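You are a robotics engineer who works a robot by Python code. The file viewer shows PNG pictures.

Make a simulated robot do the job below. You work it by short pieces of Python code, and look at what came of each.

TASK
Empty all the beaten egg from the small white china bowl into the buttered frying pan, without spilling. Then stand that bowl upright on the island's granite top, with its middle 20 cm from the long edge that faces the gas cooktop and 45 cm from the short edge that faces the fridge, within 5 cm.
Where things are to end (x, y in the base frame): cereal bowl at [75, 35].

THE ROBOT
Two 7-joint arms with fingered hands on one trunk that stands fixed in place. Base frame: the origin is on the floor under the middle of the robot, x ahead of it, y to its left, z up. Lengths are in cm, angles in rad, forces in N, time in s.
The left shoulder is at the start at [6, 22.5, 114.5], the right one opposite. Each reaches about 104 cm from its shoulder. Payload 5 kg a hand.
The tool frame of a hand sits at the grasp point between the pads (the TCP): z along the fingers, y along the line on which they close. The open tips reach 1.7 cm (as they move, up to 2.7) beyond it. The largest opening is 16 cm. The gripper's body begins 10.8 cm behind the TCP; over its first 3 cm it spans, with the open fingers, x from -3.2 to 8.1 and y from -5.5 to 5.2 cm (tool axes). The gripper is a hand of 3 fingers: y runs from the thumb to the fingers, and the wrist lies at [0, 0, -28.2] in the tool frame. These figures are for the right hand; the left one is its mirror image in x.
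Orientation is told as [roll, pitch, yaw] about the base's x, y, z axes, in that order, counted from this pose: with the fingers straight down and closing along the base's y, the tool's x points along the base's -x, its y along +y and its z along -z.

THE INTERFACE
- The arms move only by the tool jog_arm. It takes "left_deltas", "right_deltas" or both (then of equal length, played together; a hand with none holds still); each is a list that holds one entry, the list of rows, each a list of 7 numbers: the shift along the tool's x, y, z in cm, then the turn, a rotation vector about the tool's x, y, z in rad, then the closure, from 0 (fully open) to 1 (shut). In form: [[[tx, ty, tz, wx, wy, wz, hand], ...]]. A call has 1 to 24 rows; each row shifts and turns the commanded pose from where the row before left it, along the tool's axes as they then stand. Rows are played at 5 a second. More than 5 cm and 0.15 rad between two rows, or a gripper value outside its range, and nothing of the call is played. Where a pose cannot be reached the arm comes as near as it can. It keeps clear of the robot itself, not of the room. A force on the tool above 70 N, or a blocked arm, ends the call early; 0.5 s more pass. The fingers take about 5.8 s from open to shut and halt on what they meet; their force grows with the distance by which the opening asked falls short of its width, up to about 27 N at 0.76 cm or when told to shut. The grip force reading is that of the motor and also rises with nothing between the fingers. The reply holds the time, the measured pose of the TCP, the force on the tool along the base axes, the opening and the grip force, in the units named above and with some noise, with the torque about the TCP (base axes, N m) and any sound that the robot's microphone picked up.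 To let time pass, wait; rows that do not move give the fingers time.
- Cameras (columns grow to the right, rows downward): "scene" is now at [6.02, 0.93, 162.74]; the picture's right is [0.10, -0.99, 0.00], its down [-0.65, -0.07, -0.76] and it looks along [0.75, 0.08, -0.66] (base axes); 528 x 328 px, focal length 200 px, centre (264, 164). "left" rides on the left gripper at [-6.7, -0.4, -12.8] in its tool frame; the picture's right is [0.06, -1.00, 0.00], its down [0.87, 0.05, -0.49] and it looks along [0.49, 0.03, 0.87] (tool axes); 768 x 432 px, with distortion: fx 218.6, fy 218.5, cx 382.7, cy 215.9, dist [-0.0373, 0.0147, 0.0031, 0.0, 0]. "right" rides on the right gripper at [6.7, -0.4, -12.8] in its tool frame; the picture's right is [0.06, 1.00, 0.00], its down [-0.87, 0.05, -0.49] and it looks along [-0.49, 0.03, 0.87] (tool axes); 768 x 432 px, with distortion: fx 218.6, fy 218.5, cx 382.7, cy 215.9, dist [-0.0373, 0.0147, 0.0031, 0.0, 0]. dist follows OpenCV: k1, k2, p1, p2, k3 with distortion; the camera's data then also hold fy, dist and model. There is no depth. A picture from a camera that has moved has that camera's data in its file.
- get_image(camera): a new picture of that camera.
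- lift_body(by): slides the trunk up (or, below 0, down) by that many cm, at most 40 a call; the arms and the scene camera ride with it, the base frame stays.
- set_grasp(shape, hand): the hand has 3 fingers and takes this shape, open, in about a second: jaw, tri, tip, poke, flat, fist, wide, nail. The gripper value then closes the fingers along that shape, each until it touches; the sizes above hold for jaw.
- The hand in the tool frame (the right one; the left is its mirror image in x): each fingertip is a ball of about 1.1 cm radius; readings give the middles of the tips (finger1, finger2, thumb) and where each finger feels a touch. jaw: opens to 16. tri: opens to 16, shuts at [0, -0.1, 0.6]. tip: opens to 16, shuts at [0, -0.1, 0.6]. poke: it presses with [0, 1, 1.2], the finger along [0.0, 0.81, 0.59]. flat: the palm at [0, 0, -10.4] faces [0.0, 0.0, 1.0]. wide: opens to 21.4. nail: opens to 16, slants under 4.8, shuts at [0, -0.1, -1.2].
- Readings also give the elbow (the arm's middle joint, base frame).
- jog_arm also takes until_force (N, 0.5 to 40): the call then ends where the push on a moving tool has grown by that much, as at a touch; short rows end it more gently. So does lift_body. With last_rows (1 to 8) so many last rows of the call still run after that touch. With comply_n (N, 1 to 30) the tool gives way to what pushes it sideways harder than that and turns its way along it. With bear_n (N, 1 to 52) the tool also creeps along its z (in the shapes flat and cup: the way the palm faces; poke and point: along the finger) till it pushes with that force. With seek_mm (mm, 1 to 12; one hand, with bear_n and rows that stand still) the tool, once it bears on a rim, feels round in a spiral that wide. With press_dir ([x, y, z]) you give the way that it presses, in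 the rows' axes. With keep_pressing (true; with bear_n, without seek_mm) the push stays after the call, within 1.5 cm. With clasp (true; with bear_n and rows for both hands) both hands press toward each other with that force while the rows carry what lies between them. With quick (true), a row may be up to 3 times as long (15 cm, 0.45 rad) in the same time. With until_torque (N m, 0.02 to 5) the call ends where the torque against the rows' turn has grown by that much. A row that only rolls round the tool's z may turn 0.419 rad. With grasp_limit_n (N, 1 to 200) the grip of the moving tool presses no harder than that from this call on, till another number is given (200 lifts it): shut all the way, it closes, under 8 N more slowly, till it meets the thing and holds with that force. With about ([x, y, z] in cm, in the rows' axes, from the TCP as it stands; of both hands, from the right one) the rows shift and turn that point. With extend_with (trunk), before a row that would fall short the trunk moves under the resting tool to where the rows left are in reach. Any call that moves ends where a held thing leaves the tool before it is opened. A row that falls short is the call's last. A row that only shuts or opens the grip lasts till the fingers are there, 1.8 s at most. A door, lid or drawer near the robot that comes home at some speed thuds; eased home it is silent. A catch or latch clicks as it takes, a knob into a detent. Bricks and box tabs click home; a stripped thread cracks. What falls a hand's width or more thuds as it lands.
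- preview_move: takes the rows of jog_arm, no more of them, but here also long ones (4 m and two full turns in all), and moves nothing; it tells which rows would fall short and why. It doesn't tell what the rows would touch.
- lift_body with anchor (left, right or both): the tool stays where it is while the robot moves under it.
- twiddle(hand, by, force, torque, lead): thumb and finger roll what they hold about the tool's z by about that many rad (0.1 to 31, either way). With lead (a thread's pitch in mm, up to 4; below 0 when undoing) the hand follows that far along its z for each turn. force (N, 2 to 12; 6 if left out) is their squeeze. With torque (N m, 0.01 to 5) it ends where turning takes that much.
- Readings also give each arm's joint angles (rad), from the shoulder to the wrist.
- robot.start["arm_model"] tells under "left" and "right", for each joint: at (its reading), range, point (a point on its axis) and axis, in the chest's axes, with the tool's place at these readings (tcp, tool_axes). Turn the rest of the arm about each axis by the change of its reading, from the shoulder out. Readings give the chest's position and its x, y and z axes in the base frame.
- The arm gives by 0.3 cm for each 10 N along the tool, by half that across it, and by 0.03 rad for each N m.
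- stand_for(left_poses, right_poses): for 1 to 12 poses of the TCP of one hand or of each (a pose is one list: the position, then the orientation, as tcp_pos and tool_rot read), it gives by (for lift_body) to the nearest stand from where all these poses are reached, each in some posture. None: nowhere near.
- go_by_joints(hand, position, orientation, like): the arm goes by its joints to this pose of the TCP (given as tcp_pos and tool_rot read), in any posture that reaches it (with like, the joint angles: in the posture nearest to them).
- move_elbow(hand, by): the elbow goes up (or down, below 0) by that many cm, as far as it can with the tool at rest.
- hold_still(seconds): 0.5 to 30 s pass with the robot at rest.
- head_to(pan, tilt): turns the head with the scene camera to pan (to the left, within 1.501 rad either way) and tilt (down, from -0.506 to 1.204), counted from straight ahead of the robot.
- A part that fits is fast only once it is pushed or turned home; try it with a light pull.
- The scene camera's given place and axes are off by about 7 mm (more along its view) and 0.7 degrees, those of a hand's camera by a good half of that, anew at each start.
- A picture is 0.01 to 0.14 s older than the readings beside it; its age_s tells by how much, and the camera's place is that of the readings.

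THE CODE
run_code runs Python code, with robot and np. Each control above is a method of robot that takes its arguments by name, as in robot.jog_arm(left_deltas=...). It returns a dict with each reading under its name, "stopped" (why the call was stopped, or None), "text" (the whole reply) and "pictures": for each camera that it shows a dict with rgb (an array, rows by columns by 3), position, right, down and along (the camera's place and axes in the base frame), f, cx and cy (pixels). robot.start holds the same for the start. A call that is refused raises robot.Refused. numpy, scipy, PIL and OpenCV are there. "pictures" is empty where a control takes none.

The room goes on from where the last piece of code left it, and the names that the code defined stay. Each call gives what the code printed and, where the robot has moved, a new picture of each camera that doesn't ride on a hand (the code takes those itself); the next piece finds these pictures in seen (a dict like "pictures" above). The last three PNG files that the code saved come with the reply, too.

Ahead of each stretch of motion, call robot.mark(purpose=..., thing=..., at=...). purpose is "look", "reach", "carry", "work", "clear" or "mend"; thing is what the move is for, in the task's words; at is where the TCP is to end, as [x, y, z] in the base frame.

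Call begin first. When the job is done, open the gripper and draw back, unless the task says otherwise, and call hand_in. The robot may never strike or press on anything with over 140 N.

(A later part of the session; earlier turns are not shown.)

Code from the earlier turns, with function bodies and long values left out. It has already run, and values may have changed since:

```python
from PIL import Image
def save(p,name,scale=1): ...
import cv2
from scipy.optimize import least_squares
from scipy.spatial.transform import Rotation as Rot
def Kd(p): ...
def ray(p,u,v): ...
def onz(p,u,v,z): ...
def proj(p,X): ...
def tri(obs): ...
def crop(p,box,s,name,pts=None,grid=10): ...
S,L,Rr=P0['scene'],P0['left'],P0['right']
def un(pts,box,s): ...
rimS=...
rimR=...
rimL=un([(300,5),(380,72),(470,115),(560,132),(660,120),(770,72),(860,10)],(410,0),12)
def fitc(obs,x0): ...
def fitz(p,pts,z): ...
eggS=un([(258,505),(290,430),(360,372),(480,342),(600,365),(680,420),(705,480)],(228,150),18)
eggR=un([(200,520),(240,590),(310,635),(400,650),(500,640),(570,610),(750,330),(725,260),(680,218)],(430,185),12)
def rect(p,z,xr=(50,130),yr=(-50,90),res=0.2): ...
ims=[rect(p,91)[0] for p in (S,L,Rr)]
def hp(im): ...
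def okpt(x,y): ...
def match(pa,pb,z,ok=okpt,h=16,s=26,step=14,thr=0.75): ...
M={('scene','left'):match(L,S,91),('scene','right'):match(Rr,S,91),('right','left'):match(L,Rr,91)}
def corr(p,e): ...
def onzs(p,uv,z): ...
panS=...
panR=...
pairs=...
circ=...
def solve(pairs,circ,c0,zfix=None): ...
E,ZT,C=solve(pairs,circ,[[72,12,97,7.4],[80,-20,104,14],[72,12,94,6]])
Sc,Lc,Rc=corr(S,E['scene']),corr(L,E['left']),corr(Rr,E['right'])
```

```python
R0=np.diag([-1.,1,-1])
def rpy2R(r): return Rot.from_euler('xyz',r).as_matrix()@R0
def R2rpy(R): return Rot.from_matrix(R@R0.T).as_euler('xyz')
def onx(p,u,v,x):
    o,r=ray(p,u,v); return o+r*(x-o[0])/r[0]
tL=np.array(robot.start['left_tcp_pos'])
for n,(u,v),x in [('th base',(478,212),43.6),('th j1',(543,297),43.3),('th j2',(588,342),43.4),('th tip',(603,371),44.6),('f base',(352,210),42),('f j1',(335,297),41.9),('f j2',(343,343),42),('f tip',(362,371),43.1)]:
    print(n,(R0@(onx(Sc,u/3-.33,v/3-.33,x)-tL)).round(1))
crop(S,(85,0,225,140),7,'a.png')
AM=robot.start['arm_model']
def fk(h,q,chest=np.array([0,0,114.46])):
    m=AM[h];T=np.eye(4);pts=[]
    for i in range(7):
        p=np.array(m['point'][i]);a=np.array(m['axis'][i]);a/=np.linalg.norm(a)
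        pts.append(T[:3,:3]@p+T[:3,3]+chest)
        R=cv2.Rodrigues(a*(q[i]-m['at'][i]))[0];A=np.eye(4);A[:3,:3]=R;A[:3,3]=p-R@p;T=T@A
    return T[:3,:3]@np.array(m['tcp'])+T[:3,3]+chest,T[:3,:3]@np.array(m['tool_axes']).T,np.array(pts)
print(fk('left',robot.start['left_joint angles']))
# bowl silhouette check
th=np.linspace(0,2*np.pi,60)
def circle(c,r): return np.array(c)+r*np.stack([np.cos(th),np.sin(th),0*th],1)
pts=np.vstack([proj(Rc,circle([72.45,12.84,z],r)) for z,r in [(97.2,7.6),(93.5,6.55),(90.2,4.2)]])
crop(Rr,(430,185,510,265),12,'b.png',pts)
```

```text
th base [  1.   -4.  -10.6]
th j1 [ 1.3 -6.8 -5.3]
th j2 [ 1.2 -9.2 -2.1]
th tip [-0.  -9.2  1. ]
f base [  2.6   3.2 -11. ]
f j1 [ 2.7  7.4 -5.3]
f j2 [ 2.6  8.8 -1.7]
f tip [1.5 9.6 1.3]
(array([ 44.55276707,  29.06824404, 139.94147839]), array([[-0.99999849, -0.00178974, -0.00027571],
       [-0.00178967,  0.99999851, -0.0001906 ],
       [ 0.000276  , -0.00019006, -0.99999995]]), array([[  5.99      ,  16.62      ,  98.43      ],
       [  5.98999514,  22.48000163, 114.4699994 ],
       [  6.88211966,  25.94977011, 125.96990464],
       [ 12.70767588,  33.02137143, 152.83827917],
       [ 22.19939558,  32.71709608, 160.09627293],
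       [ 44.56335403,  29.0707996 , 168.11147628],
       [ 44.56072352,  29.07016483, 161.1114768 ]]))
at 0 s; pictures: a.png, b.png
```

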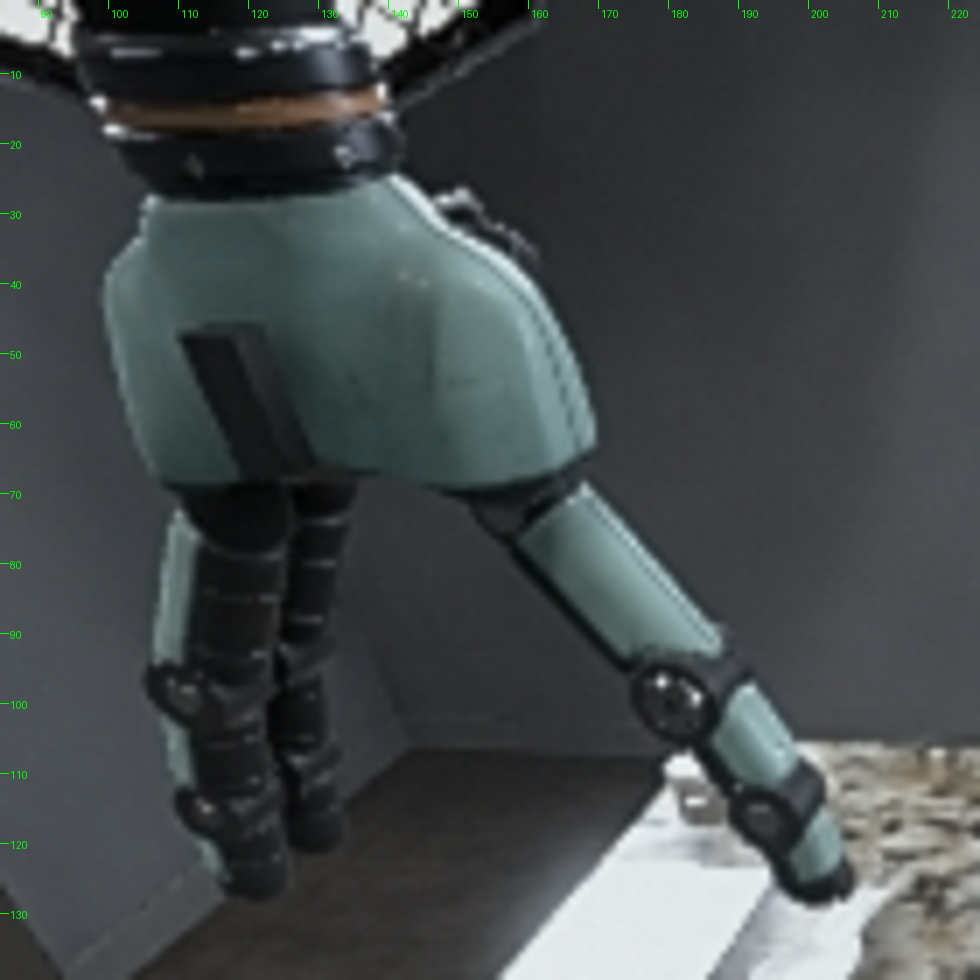

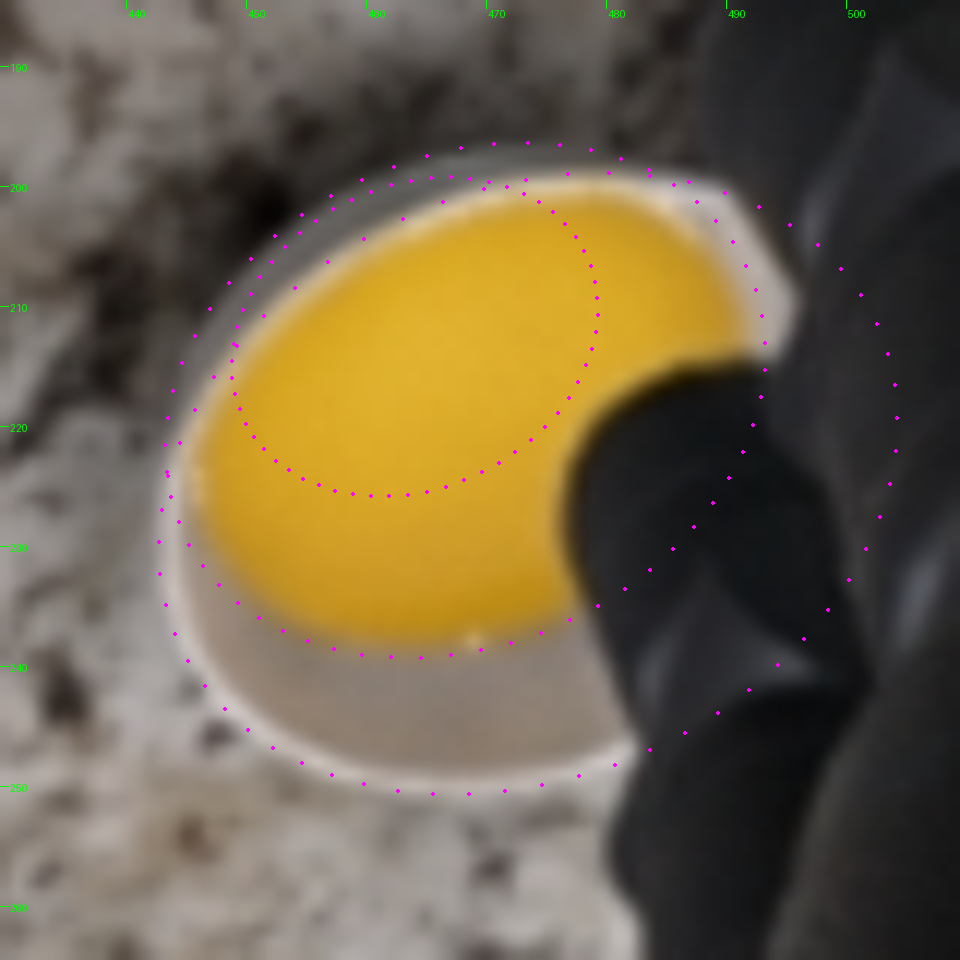

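```python
def Rside(head,p):
    h,p=np.radians([head,p])
    z=np.array([np.cos(p)*np.cos(h),np.cos(p)*np.sin(h),-np.sin(p)]);y=np.array([-np.sin(h),np.cos(h),0]);return np.stack([np.cross(y,z),y,z],1)
from scipy.interpolate import PchipInterpolator
hh=np.linspace(0,6.8,120);prof=np.stack([PchipInterpolator([0,1,2,3.3,5,7],[3.8,4.9,5.8,6.55,7.15,7.62])(hh)-.2,hh],1)
def finger(yt,x,s):
    b=np.array([3.3,-11.5]);Lf=10.95;a=np.arcsin((yt-b[0])/Lf);j2=b+Lf*np.array([np.sin(a),np.cos(a)]);t=j2+[0,2.8]
    P=np.vstack([np.linspace(b,j2,30),np.linspace(j2,t,10)]);r=np.r_[np.linspace(1.35,1.15,30),np.full(10,1.1)]
    return np.stack([np.full(40,x),s*P[:,0],P[:,1]],1),r
def contacts(p,zc,h):
    R=Rside(0,p);t=np.array([0,0,h])-zc*R[:,2];out=[]
    for x,s in [(-1.5,1),(1.5,1),(0,-1)]:
        for yt in np.arange(11,5,-.03):
            P,r=finger(yt,x,s);W=P@R.T+t;rr=np.hypot(W[:,0],W[:,1])
            D=np.hypot(rr[:,None]-prof[:,0],W[:,2:]-prof[:,1])-.2-r[:,None]
            if D.min()<0:
                i,j=np.unravel_index(D.argmin(),D.shape);az=np.degrees(np.arctan2(W[i,0],abs(W[i,1])))
                el=np.degrees(np.arctan2(prof[j,1]-W[i,2],rr[i]-prof[j,0]))
                out.append('y%.1f i%2d az%4.0f h%.1f el%4.0f'%(yt,i,az,prof[j,1],el));break
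    return out
for p in [10,15,20,30,40]:
    for zc in [1,1.7,2.4]:
        for h in [4.2,4.9]:
            print(p,zc,h,contacts(p,zc,h))
```

```text
10 1 4.2 ['y8.5 i23 az -31 h6.8 el  12', 'y7.5 i37 az  -4 h3.3 el  23', 'y8.1 i37 az  -3 h4.6 el  16']
10 1 4.9 ['y8.6 i38 az  -1 h6.7 el  10', 'y7.8 i37 az  -4 h3.9 el  21', 'y8.3 i38 az  -2 h5.3 el  14']
10 1.7 4.2 ['y8.5 i39 az  -3 h6.1 el  14', 'y7.5 i39 az  -4 h3.3 el  25', 'y8.1 i39 az  -4 h4.7 el  18']
10 1.7 4.9 ['y8.6 i39 az  -4 h6.7 el  10', 'y7.8 i39 az  -5 h3.9 el  20', 'y8.3 i39 az  -4 h5.4 el  16']
10 2.4 4.2 ['y8.5 i39 az  -8 h6.2 el  13', 'y7.5 i39 az  -9 h3.4 el  24', 'y8.0 i39 az  -9 h4.8 el  18']
10 2.4 4.9 ['y8.6 i39 az  -8 h6.8 el   7', 'y7.7 i39 az -10 h4.1 el  20', 'y8.2 i39 az  -9 h5.4 el  14']
15 1 4.2 ['y8.7 i23 az -30 h6.8 el  -5', 'y7.5 i36 az  -7 h3.4 el  22', 'y8.2 i23 az -32 h5.8 el  15']
15 1 4.9 ['y8.6 i37 az  -2 h6.8 el  12', 'y7.8 i37 az  -5 h4.0 el  21', 'y8.4 i23 az -32 h6.4 el  11']
15 1.7 4.2 ['y8.5 i38 az  -4 h6.2 el  14', 'y7.5 i38 az  -7 h3.4 el  24', 'y8.1 i39 az  -4 h4.7 el  18']
15 1.7 4.9 ['y8.6 i39 az  -3 h6.8 el  11', 'y7.8 i39 az  -6 h4.0 el  20', 'y8.3 i39 az  -4 h5.4 el  14']
15 2.4 4.2 ['y8.5 i39 az  -7 h6.3 el  12', 'y7.5 i39 az -10 h3.5 el  22', 'y8.1 i39 az  -8 h4.9 el  15']
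15 2.4 4.9 ['y8.6 i39 az  -7 h6.8 el   3', 'y7.8 i39 az -11 h4.2 el  20', 'y8.2 i39 az  -9 h5.5 el  14']
20 1 4.2 ['y8.8 i24 az -26 h6.8 el -17', 'y7.6 i25 az -30 h4.5 el  18', 'y8.4 i22 az -34 h6.2 el  11']
20 1 4.9 ['y8.7 i36 az  -3 h6.8 el   5', 'y7.8 i24 az -33 h5.3 el  16', 'y8.5 i22 az -34 h6.8 el   5']
20 1.7 4.2 ['y8.5 i37 az  -5 h6.3 el  12', 'y7.6 i38 az  -8 h3.5 el  22', 'y8.1 i38 az  -6 h4.9 el  16']
20 1.7 4.9 ['y8.7 i39 az  -2 h6.8 el   9', 'y7.8 i39 az  -7 h4.1 el  19', 'y8.3 i38 az  -6 h5.5 el  14']
20 2.4 4.2 ['y8.5 i39 az  -6 h6.4 el  13', 'y7.6 i39 az -11 h3.6 el  21', 'y8.1 i39 az  -8 h5.0 el  16']
20 2.4 4.9 ['y8.6 i39 az  -6 h6.8 el  -2', 'y7.8 i39 az -11 h4.3 el  19', 'y8.3 i39 az  -9 h5.7 el  14']
30 1 4.2 ['y8.7 i26 az -18 h6.8 el -30', 'y7.9 i22 az -37 h5.7 el  14', 'y8.8 i22 az -32 h6.8 el  -2']
30 1 4.9 ['y8.7 i36 az  -1 h6.8 el   3', 'y8.2 i22 az -36 h6.4 el  11', 'y8.7 i24 az -27 h6.8 el -17']
30 1.7 4.2 ['y8.6 i35 az  -7 h6.7 el  10', 'y7.6 i37 az -12 h3.8 el  20', 'y8.4 i24 az -31 h6.8 el   0']
30 1.7 4.9 ['y8.7 i38 az  -2 h6.8 el   1', 'y7.9 i38 az -10 h4.4 el  19', 'y8.4 i37 az  -8 h5.9 el  15']
30 2.4 4.2 ['y8.6 i37 az  -7 h6.8 el  11', 'y7.6 i39 az -12 h3.9 el  21', 'y8.2 i38 az -10 h5.4 el  16']
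30 2.4 4.9 ['y8.6 i39 az  -4 h6.8 el  -7', 'y7.9 i39 az -12 h4.6 el  18', 'y8.4 i39 az  -8 h5.9 el  13']
40 1 4.2 ['y8.6 i33 az  -4 h6.8 el   7', 'y8.5 i20 az -38 h6.8 el  -1', 'y8.9 i24 az -24 h6.8 el -18']
40 1 4.9 ['y8.7 i36 az   1 h6.8 el   2', 'y8.5 i23 az -32 h6.8 el  -3', 'y8.6 i26 az -20 h6.8 el -27']
40 1.7 4.2 ['y8.6 i35 az  -4 h6.8 el   5', 'y8.1 i22 az -38 h6.8 el   3', 'y8.5 i26 az -24 h6.8 el -14']
40 1.7 4.9 ['y8.7 i38 az   0 h6.8 el   0', 'y8.1 i25 az -32 h6.8 el   1', 'y8.4 i35 az -10 h6.4 el  11']
40 2.4 4.2 ['y8.6 i37 az  -5 h6.8 el   3', 'y7.8 i24 az -37 h6.8 el   6', 'y8.3 i36 az -12 h5.9 el  13']
40 2.4 4.9 ['y8.6 i39 az  -1 h6.8 el -11', 'y7.9 i39 az -13 h4.9 el  16', 'y8.4 i37 az -11 h6.5 el  11']
at 0 s; pictures: none, as the robot has not moved
```

```python
from scipy.spatial.transform import Slerp
PITCH=17;ZC=1.7;HG=4.3
Bc=np.array([72.45,12.84,90.2])
def grasp_pose(B,head):
    R=Rside(head,PITCH);return np.array(B)+[0,0,HG]-ZC*R[:,2],R
def pour_pose(lip,daz,beta,th):
    d=np.array([np.cos(np.radians(daz)),np.sin(np.radians(daz)),0]);a=np.cross([0,0,1],d)
    t,R=grasp_pose(-7.5*d-[0,0,7],daz+beta)
    Q=Rot.from_rotvec(a*np.radians(th)).as_matrix()
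    return np.array(lip)+Q@t,Q@R
def ik(h,t,R,q0,chest=np.array([0,0,114.46]),w=.3):
    rg=np.array(AM[h]['range'])
    def res(q):
        p,Q,_=fk(h,q,chest);return np.r_[p-t,30*cv2.Rodrigues(Q@R.T)[0].ravel(),w*(q-q0)]
    r=least_squares(res,np.clip(q0,rg[:,0]+.01,rg[:,1]-.01),bounds=(rg[:,0],rg[:,1]));return r.x,np.linalg.norm(r.fun[:6])
def interp(A,B,n):
    sl=Slerp([0,1],Rot.from_matrix([A[1],B[1]]));return [(A[0]+(B[0]-A[0])*s,sl(s).as_matrix()) for s in np.linspace(0,1,n+1)[1:]]
def rows(A,poses,g):
    out=[];t,R=A;g=np.broadcast_to(g,len(poses))
    for (t2,R2),gg in zip(poses,g):
        out.append([float(v) for v in np.r_[R.T@(t2-t),Rot.from_matrix(R.T@R2).as_rotvec(),gg]]);t,R=t2,R2
    return [out]
cmd={h:(np.array(robot.start[h+'_tcp_pos'],float),rpy2R(robot.start[h+'_tool_rot'])) for h in ['left','right']}
def trial(head,daz,beta):
    G=grasp_pose(Bc,head);pre=(G[0]-10*G[1][:,2]+[0,0,5],G[1])
    keys=[pre,G,(G[0]+[0,0,14],G[1])]+[pour_pose([81,-17.5,z],daz,beta,t) for t,z in [(0,113),(30,109),(60,106.5),(90,106),(115,106)]]+[pour_pose([81,-17.5,113],daz,beta,0),grasp_pose([75,35,90.2],-25)]
    q=np.array(robot.start['left_joint angles']);A=cmd['left']
    for K in keys:
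        em=0
        for t,R in interp(A,K,10): q,e=ik('left',t,R,q);em=max(em,e)
        A=K;pts=fk('left',q)[2];print(K[0].round(1),q.round(2),round(em,2),'elb',pts[3].round(0),'wr',pts[5].round(0))
    r=robot.preview_move(left_deltas=rows(cmd['left'],keys,0));print(r['text'])
trial(-45,-112,52)
```

```text
[ 64.5  20.8 102.9] [-0.02  0.6  -0.54  2.14  1.44  1.36 -1.63] 0.02 elb [ 31.  35. 143.] wr [ 45.  40. 111.]
[71.3 14.  95. ] [-0.05  0.87 -0.43  1.96  1.66  1.33 -1.69] 0.0 elb [ 39.  31. 136.] wr [ 52.  33. 103.]
[ 71.3  14.  109. ] [-0.2   0.58 -0.5   2.    1.58  1.13 -1.37] 0.0 elb [ 31.  30. 145.] wr [ 52.  33. 117.]
[ 83.   -9.1 110.8] [-0.38  0.97 -0.42  1.33  1.44  1.02 -0.87] 0.0 elb [ 39.  18. 137.] wr [ 70.  14. 119.]
[ 83.   -9.2 111.3] [-0.62  0.92 -0.61  1.35  1.26  0.7  -0.77] 0.0 elb [ 35.  13. 141.] wr [ 67.   8. 127.]
[ 82.1 -11.3 112.8] [-0.96  1.04 -0.94  1.33  0.97  0.51 -0.5 ] 0.0 elb [ 29.   3. 141.] wr [ 63.  -2. 131.]
[ 80.6 -15.  114.5] [-1.23  1.37 -1.33  1.25  0.69  0.58 -0.24] 0.0 elb [ 23.  -9. 134.] wr [ 58. -15. 131.]
[ 79.2 -18.5 114.6] [-1.31  1.66 -1.59  1.14  0.47  0.69 -0.11] 0.0 elb [ 20. -14. 124.] wr [ 54. -24. 126.]
[ 83.   -9.1 110.8] [-0.43  0.99 -0.51  1.33  1.48  1.08 -0.88] 0.0 elb [ 39.  17. 137.] wr [ 70.  14. 119.]
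[73.5 35.7 95. ] [ 0.09  0.86 -0.64  1.88  1.71  1.45 -1.61] 0.0 elb [ 38.  36. 135.] wr [ 49.  47. 103.]
left hand would fall short: row 6, 7, 8, 9 (row 6: the arm would meet the other arm; short by 0.3 cm and 0.07 rad; another posture of the arm reaches the last pose; with extend_with the robot looks for a place from which the rows are in reach)
left fingertips at the last pose, as now bent (base frame): [[78.2, 43.5, 96.2], [77.4, 43.9, 93.3], [70.0, 27.1, 94.8]]
at 0 s; pictures: scene
```

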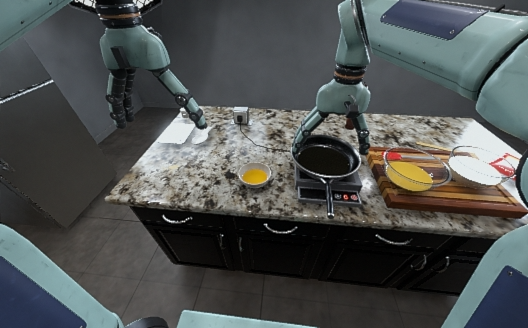

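```python
RA=(np.array([52.,-52,130]),rpy2R([0,0,0.6]))
q=np.array(robot.start['right_joint angles'])
for t,R in interp(cmd['right'],RA,10): q,e=ik('right',t,R,q)
print(q.round(2),e,fk('right',q)[2].round(0))
for head,daz,beta in [(-45,-112,52),(-45,-105,55),(-40,-100,55),(-45,-120,55)]:
    G=grasp_pose(Bc,head);pre=(G[0]-10*G[1][:,2]+[0,0,5],G[1])
    keys=[pre,G,(G[0]+[0,0,14],G[1])]+[pour_pose([81,-17.5,z],daz,beta,t) for t,z in [(0,113),(30,109),(60,106.5),(90,106),(115,106),(125,106),(90,106),(50,110)]]+[pour_pose([81,-17.5,113],daz,beta,0),grasp_pose([75,35,90.2],-25)]
    r=robot.preview_move(left_deltas=rows(cmd['left'],keys,0),right_deltas=rows(cmd['right'],[RA]*len(keys),0));print(head,daz,beta,r['text'])
print(r.keys())
```

```text
[ 1.05  0.38  1.23  1.15 -1.57  2.26 -3.  ] 2.1922934659438593 [[  6. -17.  98.]
 [  6. -22. 114.]
 [  8. -30. 124.]
 [ 17. -47. 145.]
 [ 27. -50. 151.]
 [ 50. -51. 157.]
 [ 51. -51. 150.]]
-45 -112 52 right hand would fall short: row 1, 2, 3, 4, 5, 6, 7, 8, 9, 10, 11, 12, 13 (row 1: joint 7 at its end (1 is at the shoulder); short by 3.8 cm and 0.052 rad; another posture of the arm reaches the last pose; with extend_with the robot looks for a place from which the rows are in reach)
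left fingertips at the last pose, as now bent (base frame): [[78.2, 43.5, 96.2], [77.4, 43.9, 93.3], [70.0, 27.1, 94.8]]
right fingertips at the last pose, as now bent (base frame): [[45.7, -45.4, 129.3], [48.2, -43.7, 129.3], [57.3, -59.6, 129.5]]
-45 -105 55 right hand would fall short: row 1, 2, 3, 4, 5, 6, 7, 8, 9, 10, 11, 12, 13 (row 1: joint 7 at its end (1 is at the shoulder); short by 3.8 cm and 0.052 rad; another posture of the arm reaches the last pose; with extend_with the robot looks for a place from which the rows are in reach)
left fingertips at the last pose, as now bent (base frame): [[78.2, 43.5, 96.2], [77.4, 43.8, 93.3], [70.0, 27.1, 94.8]]
right fingertips at the last pose, as now bent (base frame): [[45.7, -45.4, 129.3], [48.2, -43.7, 129.3], [57.3, -59.6, 129.5]]
-40 -100 55 right hand would fall short: row 1, 2, 3, 4, 5, 6, 7, 8, 9, 10, 11, 12, 13 (row 1: joint 7 at its end (1 is at the shoulder); short by 3.8 cm and 0.052 rad; another posture of the arm reaches the last pose; with extend_with the robot looks for a place from which the rows are in reach)
left fingertips at the last pose, as now bent (base frame): [[78.2, 43.5, 96.2], [77.4, 43.8, 93.3], [70.0, 27.1, 94.8]]
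right fingertips at the last pose, as now bent (base frame): [[45.7, -45.4, 129.3], [48.2, -43.7, 129.3], [57.3, -59.6, 129.5]]
-45 -120 55 right hand would fall short: row 1, 2, 3, 4, 5, 6, 7, 8, 9, 10, 11, 12, 13 (row 1: joint 7 at its end (1 is at the shoulder); short by 3.8 cm and 0.052 rad; another posture of the arm reaches the last pose; with extend_with the robot looks for a place from which the rows are in reach)
left fingertips at the last pose, as now bent (base frame): [[78.2, 43.5, 96.2], [77.4, 43.8, 93.3], [70.0, 27.1, 94.8]]
right fingertips at the last pose, as now bent (base frame): [[45.7, -45.4, 129.3], [48.2, -43.7, 129.3], [57.3, -59.6, 129.5]]
dict_keys(['stopped', 'text', 'right hand would fall short', 'left fingertips at the last pose, as now bent (base frame)', 'right fingertips at the last pose, as now bent (base frame)', 'pictures'])
at 0 s; pictures: scene
```

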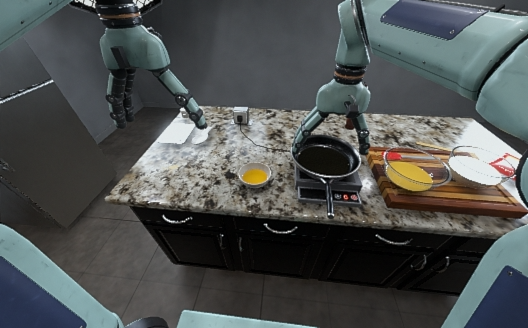

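```python
RA=(np.array([50.,-48,130]),rpy2R([0,0,0.3]))
def ease(n): 
    s=np.linspace(0,1,n+1)[1:];return .35*s+.65*(3*s*s-2*s**3)
def bez(A,ctrl,B,n,ss=None):
    P=np.array([A[0]]+list(ctrl)+[B[0]],float);sl=Slerp([0,1],Rot.from_matrix([A[1],B[1]]));out=[]
    for s in (ease(n) if ss is None else ss):
        s=min(s,1.);Q=P.copy()
        while len(Q)>1:Q=Q[:-1]*(1-s)+Q[1:]*s
        out.append((Q[0],sl(s).as_matrix()))
    return out
def lim(r): a=np.array(r[0]);return np.linalg.norm(a[:,:3],axis=1).max().round(2),np.linalg.norm(a[:,3:6],axis=1).max().round(3)
HEAD,DAZ,BETA=-45,-110,53
G=grasp_pose(Bc,HEAD);pre=(G[0]-8*G[1][:,2]+[0,0,6],G[1])
pl=bez(cmd['left'],[[56,28,117]],pre,16);pr=bez(cmd['right'],[],RA,16)
rl,rr=rows(cmd['left'],pl,0),rows(cmd['right'],pr,0);print(lim(rl),lim(rr),pre[0])
print(robot.preview_move(left_deltas=rl,right_deltas=rr)['text'])
keys=[pre,G,(G[0]+[0,0,14],G[1])]+[pour_pose([81,-17.5,z],DAZ,BETA,t) for t,z in [(0,113),(30,109),(60,106.5),(90,106),(115,106),(125,106),(90,106),(50,110)]]+[pour_pose([81,-17.5,113],DAZ,BETA,0),grasp_pose([75,35,90.2],-25)]
print(robot.preview_move(left_deltas=rows(cmd['left'],keys,0),right_deltas=rows(cmd['right'],[RA]*len(keys),0))['text'])
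```

```text
(np.float64(3.65), np.float64(0.121)) (np.float64(3.01), np.float64(0.025)) [ 65.8907671   19.3992329  103.33600554]
every row is in reach
left fingertips at the last pose, as now bent (base frame): [[73.0, 25.1, 104.6], [72.4, 25.7, 101.7], [59.7, 12.5, 103.2]]
right fingertips at the last pose, as now bent (base frame): [[46.0, -39.8, 129.3], [48.8, -39.0, 129.3], [52.8, -56.8, 129.5]]
every row is in reach
left fingertips at the last pose, as now bent (base frame): [[78.2, 43.5, 96.2], [77.4, 43.8, 93.3], [70.0, 27.1, 94.8]]
right fingertips at the last pose, as now bent (base frame): [[46.0, -39.8, 129.3], [48.8, -39.0, 129.3], [52.8, -56.8, 129.5]]
at 0 s; pictures: scene
```

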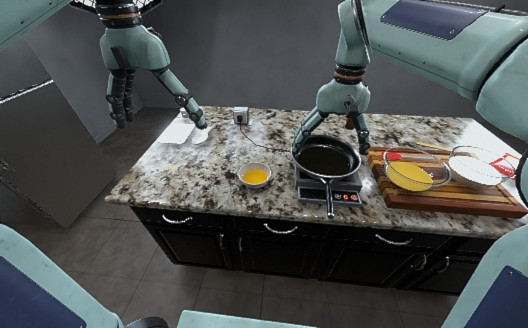

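```python
robot.mark(purpose='reach',thing='small white china bowl',at=[float(v) for v in G[0].round(1)])
r=robot.set_grasp(shape='wide',hand='left')
r=robot.jog_arm(left_deltas=rl,right_deltas=rr);print(r['text'])
cmd['left']=pre;cmd['right']=RA
def shots():
    return {c:robot.get_image(camera=c)['pictures'][c] for c in ['scene','left','right']}
P1=shots();save(P1['left'],'a.png',2);save(P1['right'],'b.png',2)
```

```text
time_s: 5.3
left_tcp_pos: [65.82, 19.48, 103.2]
left_tool_rot: [-0.004, -1.274, -0.775]
left_contact_force: [0.4, 0.7, 0.0]
left_wrist_torque: [-0.01, 0.02, 0.03]
left_opening: 21.28
left_gripper_force: 0.1
left_shape: wide
left_fingertips: [[-1.5, 11.75, -1.15], [1.41, 11.8, -1.11], [0.02, -11.89, -1.54]]
left_joint angles: [0.037, 0.585, -0.414, 2.121, 1.492, 1.251, -1.599]
left_elbow: [30.99, 35.69, 143.28]
right_tcp_pos: [50.03, -47.94, 129.93]
right_tool_rot: [0.0, -0.002, 0.301]
right_contact_force: [1.1, 0.9, -0.5]
right_wrist_torque: [-0.01, -0.02, -0.03]
right_opening: 16.02
right_gripper_force: 0.0
right_shape: jaw
right_fingertips: [[1.53, 9.0, 0.65], [-1.5, 8.93, 0.54], [0.01, -9.21, 0.5]]
right_joint angles: [-0.236, 0.208, -0.567, 1.185, -0.909, 2.046, -2.909]
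right_elbow: [17.54, -35.18, 150.86]
left joints allow a turn about the tool's z of: [1.396, -4.538]
right joints allow a turn about the tool's z of: [6.283, 0.0]
trunk travel left (down, up): [-53.3, 5.7]
chest position: [0.0, -0.02, 114.45]
chest axes: [[1.0, 0.0001, 0.0001], [-0.0001, 1.0, 0.0], [-0.0001, 0.0, 1.0]]
head pan, tilt: [0.101, 0.716]
at 5 s; pictures: scene, a.png, b.png
```

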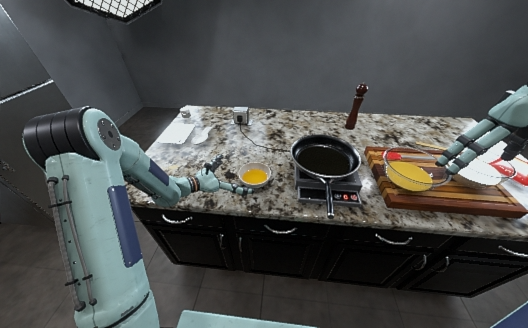

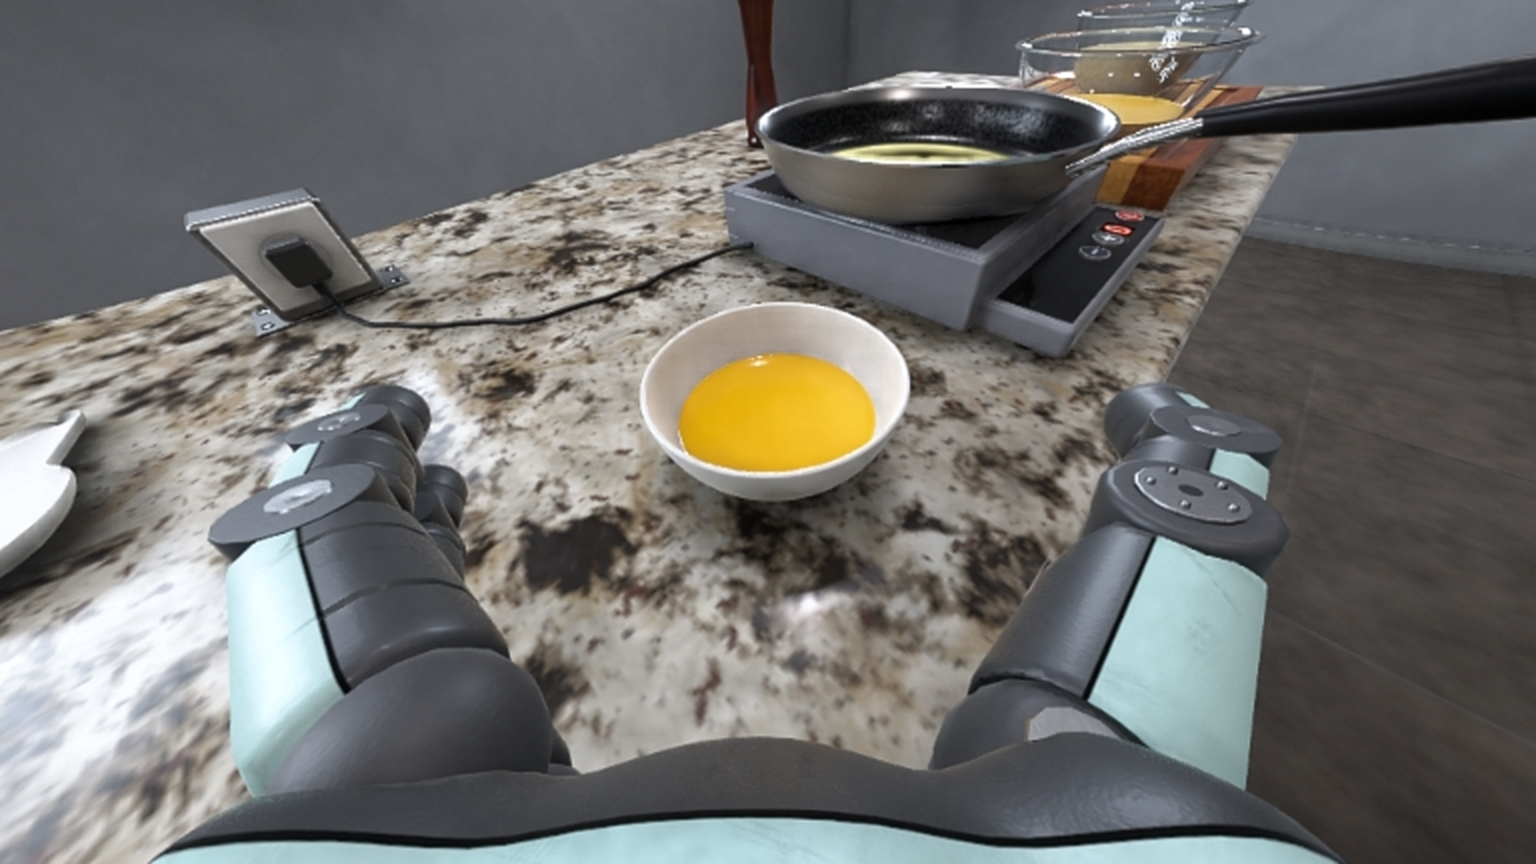

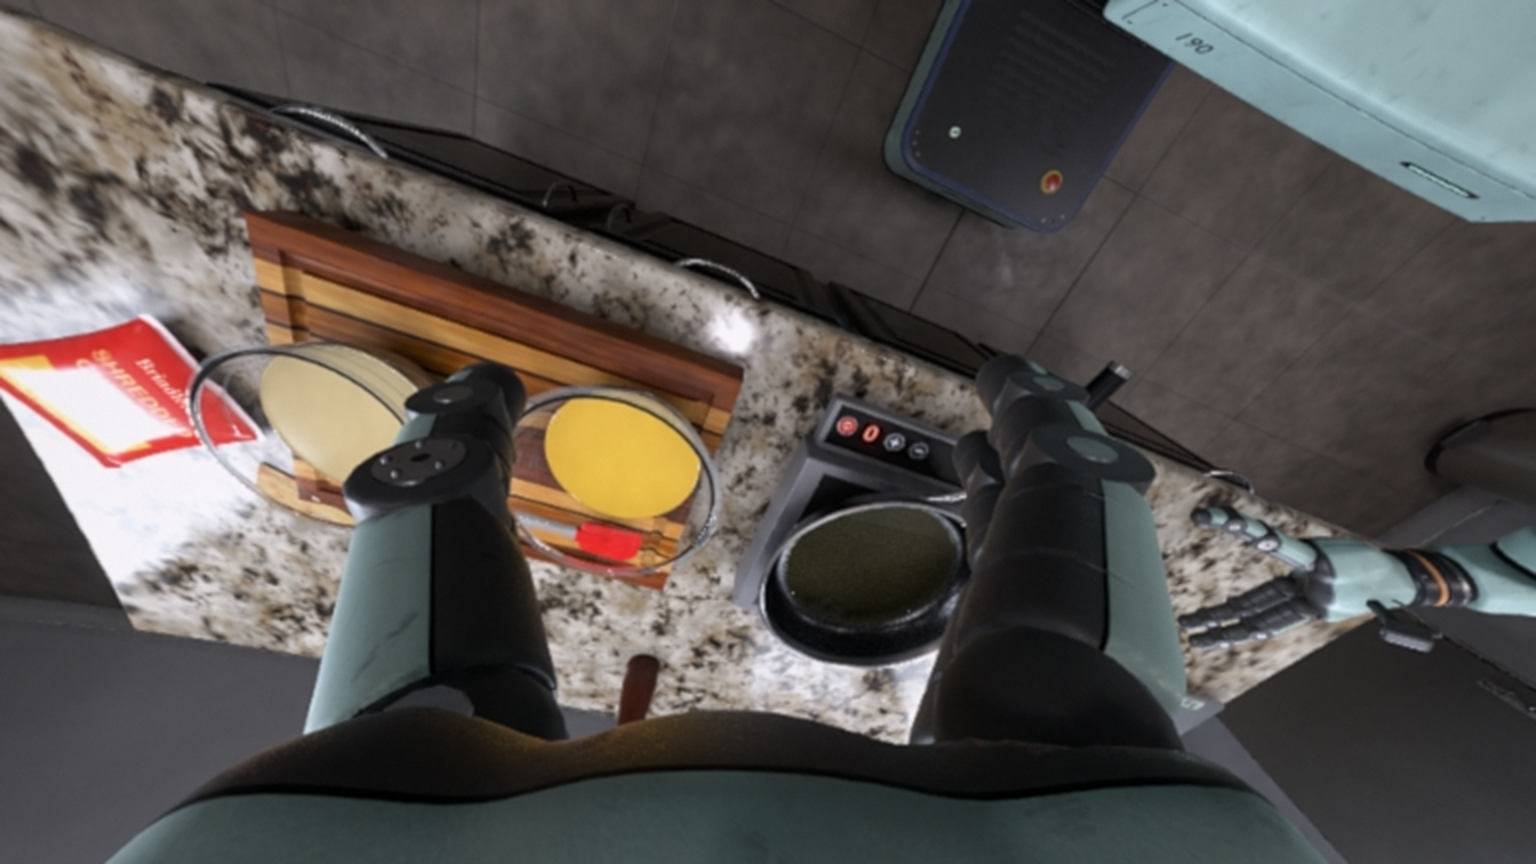

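```python
L1=P1['left'];L1c=corr(L1,E['left'])
pts=np.vstack([proj(L1c,circle(c[:3],c[3])) for c in C])
crop(L1,(310,140,470,260),8,'a.png',pts)
crop(L1,(365,30,575,120),7,'b.png',pts)
```

```text
at 5 s; pictures: a.png, b.png
```

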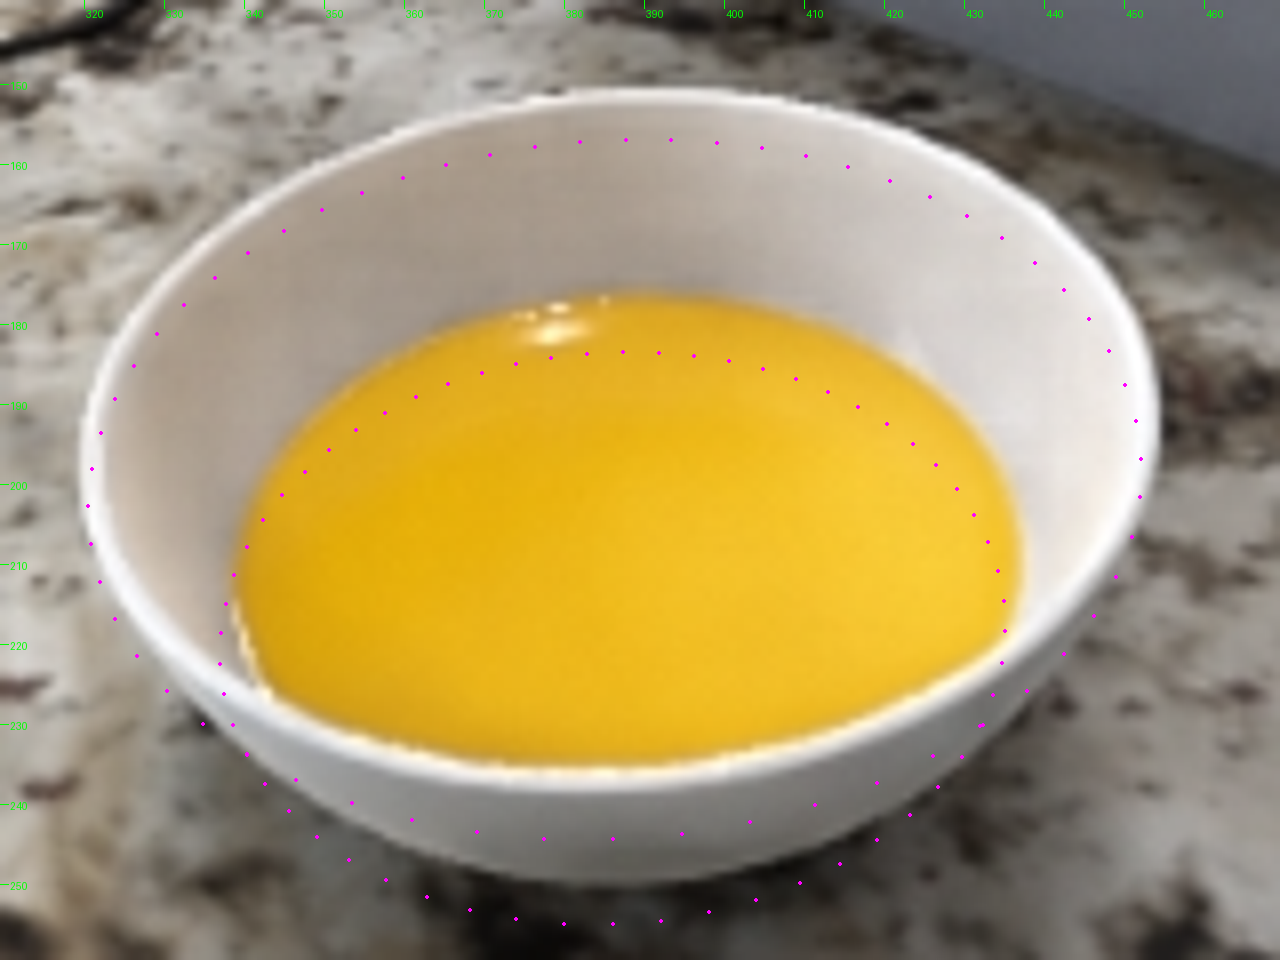

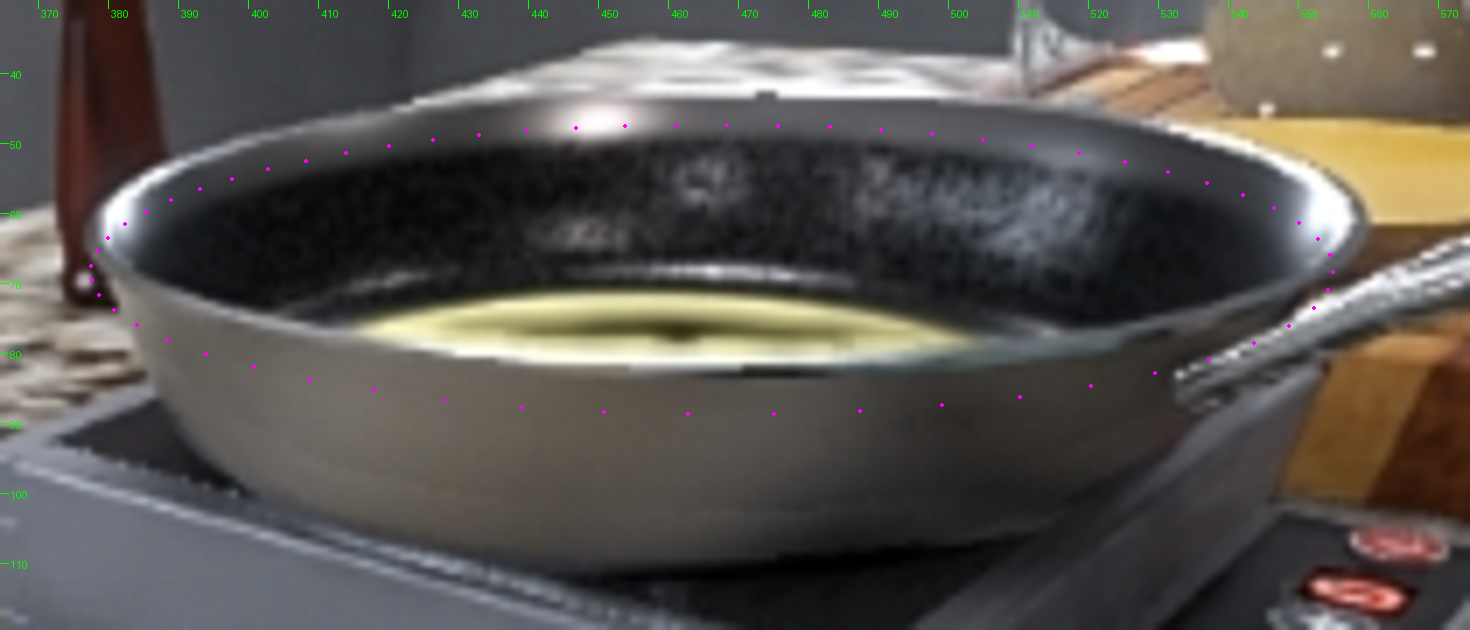

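```python
rimL1=un([(92,470),(118,355),(200,250),(320,168),(480,112),(650,94),(820,111),(960,163),(1075,255),(1145,410),(1105,550),(990,665),(820,745),(610,777),(400,752),(230,688),(125,590)],(310,140),8)
eggL1=un([(233,570),(270,460),(360,372),(480,315),(650,290),(820,322),(930,385),(1000,470),(1023,560)],(310,140),8)
panL1=un([(97,235),(150,180),(280,132),(450,105),(700,97),(950,101),(1150,120),(1300,165),(1360,220),(1290,285),(1130,335),(930,362),(720,369),(500,358),(300,329),(160,290)],(365,30),7)
circ=[[('scene',S,rimS),('right',Rr,rimR),('left',L,rimL),('left',L1,rimL1)],[('scene',S,panS),('right',Rr,panR),('left',L1,panL1)],[('scene',S,eggS),('right',Rr,eggR),('left',L1,eggL1)]]
pairs2=pairs+[('left',L1,n,p,match(L1,p,91,thr=.8)) for n,p in [('scene',S),('left',L),('right',Rr)]]
print([len(x[4]) for x in pairs2])
E,ZT,C=solve(pairs2,circ,C)
L1c=corr(L1,E['left'])
sil=un([(200,700),(300,790),(420,852),(600,884),(780,860),(920,790),(1020,700)],(310,140),8)
# silhouette: upper bound on outer radius by height
for z in np.arange(91,98.1,.5):
    print(z,[round(float(np.hypot(*(onz(L1c,u,v,z)[:2]-C[0,:2]))),2) for u,v in sil])
```

```text
[65, 220, 55, 134, 20, 99]
[[-0.255 -0.388  0.014 -0.018 -0.002 -0.001]
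 [ 0.382  0.045 -0.199 -0.002 -0.003  0.005]
 [ 0.08  -0.043 -0.853 -0.002  0.007  0.003]]
z 91.1601365243176 0.15873210926715176
[[ 72.06  12.7   97.97   7.34]
 [ 82.36 -19.27 103.95  15.66]
 [ 72.03  12.7   94.81   6.04]] [0.09 0.16 0.14 0.04 0.13 0.19 0.11 0.08 0.1  0.17 0.16 0.05]
res 0.1428441783676019 0.8852968394502858
91.0 [7.47, 5.81, 4.7, 4.01, 4.28, 5.16, 6.49]
91.5 [7.29, 5.82, 4.9, 4.34, 4.56, 5.27, 6.41]
92.0 [7.14, 5.86, 5.11, 4.68, 4.86, 5.41, 6.37]
92.5 [7.02, 5.93, 5.34, 5.02, 5.16, 5.57, 6.35]
93.0 [6.93, 6.03, 5.58, 5.36, 5.47, 5.75, 6.36]
93.5 [6.87, 6.16, 5.84, 5.7, 5.78, 5.95, 6.41]
94.0 [6.85, 6.31, 6.11, 6.04, 6.1, 6.18, 6.48]
94.5 [6.85, 6.48, 6.39, 6.38, 6.42, 6.41, 6.59]
95.0 [6.89, 6.67, 6.68, 6.73, 6.74, 6.66, 6.72]
95.5 [6.96, 6.89, 6.98, 7.07, 7.07, 6.93, 6.87]
96.0 [7.06, 7.12, 7.28, 7.41, 7.4, 7.2, 7.05]
96.5 [7.19, 7.36, 7.59, 7.75, 7.73, 7.49, 7.25]
97.0 [7.34, 7.62, 7.91, 8.1, 8.06, 7.78, 7.47]
97.5 [7.53, 7.9, 8.23, 8.44, 8.4, 8.08, 7.71]
98.0 [7.73, 8.18, 8.55, 8.78, 8.73, 8.39, 7.97]
at 5 s; pictures: none, as the robot has not moved
```

```python
Bc=np.array([72.1,12.75,91.1]);HG=4.6
G=grasp_pose(Bc,HEAD)
def go(poses,g,**k):
    rl=rows(cmd['left'],poses,g);print('step',lim(rl))
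    r=robot.jog_arm(left_deltas=rl,**k)
    cmd['left']=poses[-1] if r['stopped'] is None else (np.array(r['left_tcp_pos'],float),rpy2R(r['left_tool_rot']))
    show(r);return r
def show(r):
    print('stopped:',r['stopped']);print('\n'.join(l for l in r['text'].split('\n') if not l.startswith(('right','chest axes','head','trunk'))))
r=go(bez(cmd['left'],[G[0]-3*G[1][:,2]+[0,0,1.5]],G,9),np.linspace(0.02,.15,9))
print(G[0],R2rpy(G[1]))
P2=shots();L2c=corr(P2['left'],E['left'])
def tips(r): return np.array(r['left_tcp_pos'])+np.array(r['left_fingertips'])@rpy2R(r['left_tool_rot']).T
print(tips(r))
pts=np.vstack([proj(L2c,circle(c[:3],c[3])) for c in C]+[proj(L2c,tips(r))])
crop(P2['left'],(150,0,620,330),3,'a.png',pts,grid=50)
```

```text
step (np.float64(1.58), np.float64(0.0))
stopped: None
time_s: 7.6
left_tcp_pos: [70.95, 13.69, 96.23]
left_tool_rot: [-0.011, -1.273, -0.772]
left_contact_force: [0.4, -0.6, 0.3]
left_wrist_torque: [-0.02, -0.03, 0.01]
left_opening: 18.28
left_gripper_force: 0.1
left_shape: wide
left_fingertips: [[-1.41, 9.92, 0.01], [1.52, 9.93, -0.03], [-0.01, -9.9, 0.06]]
left_joint angles: [0.007, 0.822, -0.346, 1.981, 1.669, 1.248, -1.686]
left_elbow: [37.93, 32.25, 136.76]
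left joints allow a turn about the tool's z of: [1.222, -4.712]
chest position: [0.01, -0.02, 114.45]
[70.95044372 13.89955628 96.1970319 ] [-0.         -1.27409035 -0.78539816]
[[78.24742174 20.4293098  97.54298873]
 [77.61138945 21.06309273 94.7536551 ]
 [64.01262359  6.62700227 96.25390823]]
at 8 s; pictures: scene, a.png
```

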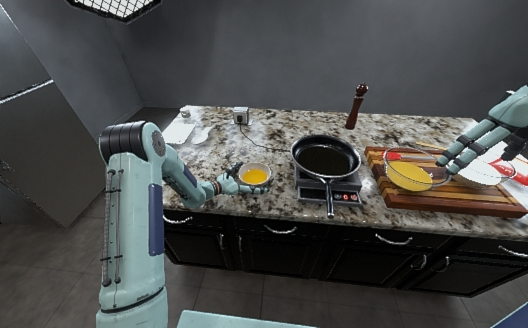

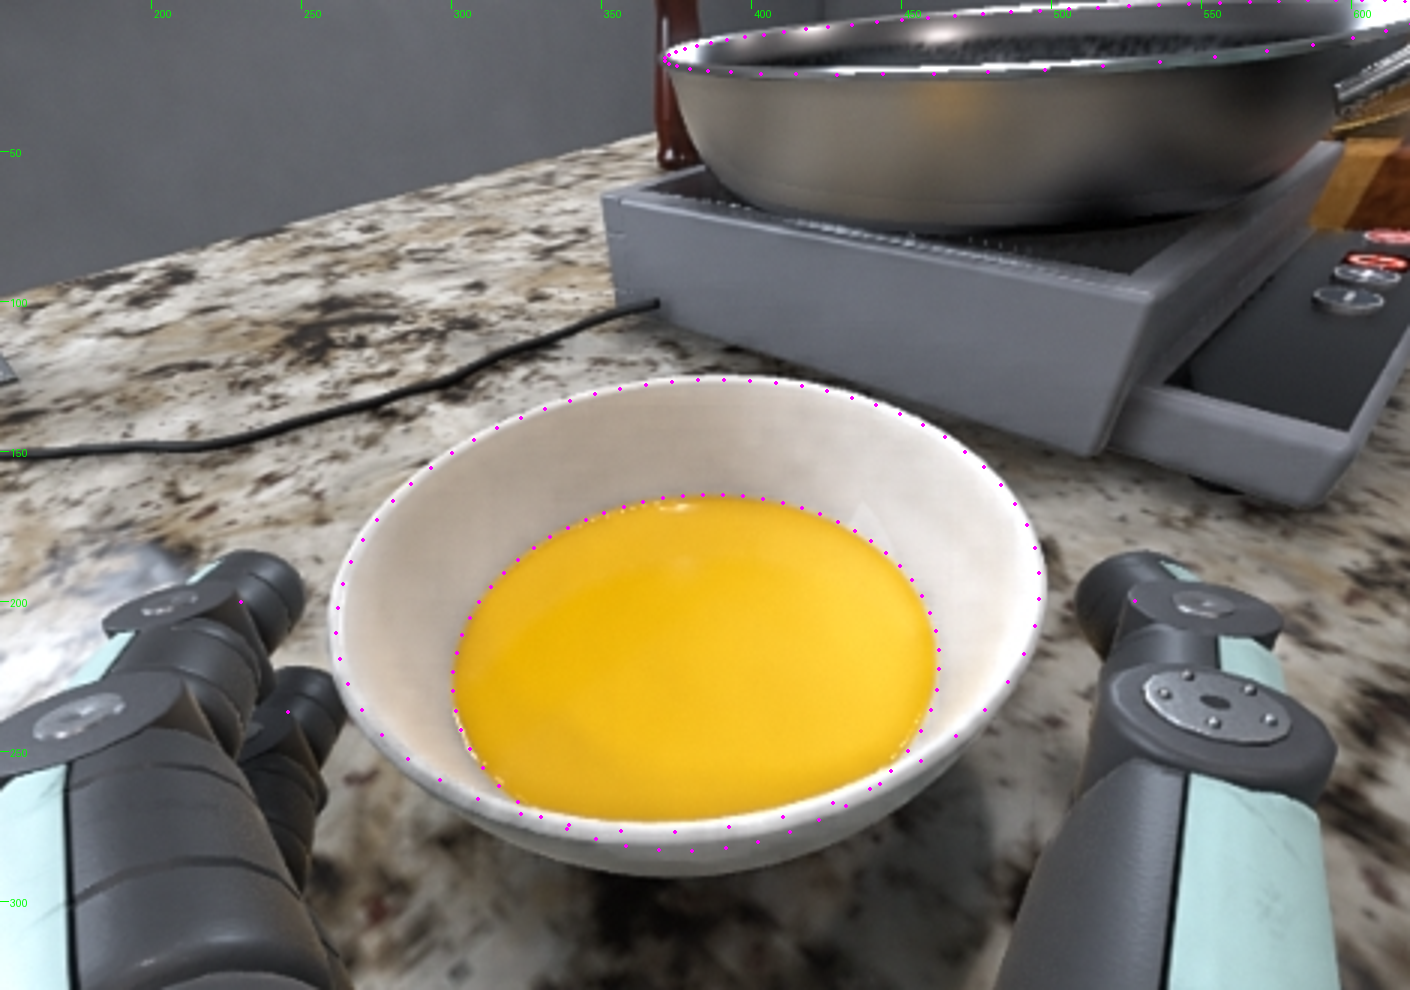

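```python
r=go([G]*4,1.0,grasp_limit_n=24)
P3=shots();L3c=corr(P3['left'],E['left'])
print(tips(r))
pts=np.vstack([proj(L3c,circle(c[:3],c[3])) for c in C]+[proj(L3c,tips(r))])
crop(P3['left'],(150,0,620,330),3,'a.png',pts,grid=50)
```

```text
step (np.float64(0.0), np.float64(0.0))
stopped: None
time_s: 11.2
left_tcp_pos: [70.94, 13.72, 96.21]
left_tool_rot: [-0.028, -1.273, -0.758]
left_contact_force: [-1.6, 1.5, 0.2]
left_mean force: [-0.02, 0.51, -0.05]
left_wrist_torque: [-0.06, 0.1, -0.06]
left_opening: 13.56
left_gripper_force: 24.0
left_shape: wide
left_fingertips: [[-1.44, 8.17, 0.7], [1.38, 7.1, 0.75], [-0.04, -7.96, 0.6]]
left_touch: [[-1.72, 7.49, 0.03], [0.99, 6.56, 0.53], [0.06, -7.3, 0.57]]
left_joint angles: [0.009, 0.82, -0.346, 1.981, 1.665, 1.248, -1.681]
left_elbow: [37.93, 32.25, 136.76]
left joints allow a turn about the tool's z of: [1.222, -4.712]
chest position: [0.02, -0.01, 114.45]
[[77.49237458 18.73593826 97.31419684]
 [76.16912052 18.51385116 94.6124426 ]
 [65.7285278   7.67363559 96.1376475 ]]
at 11 s; pictures: scene, a.png
```

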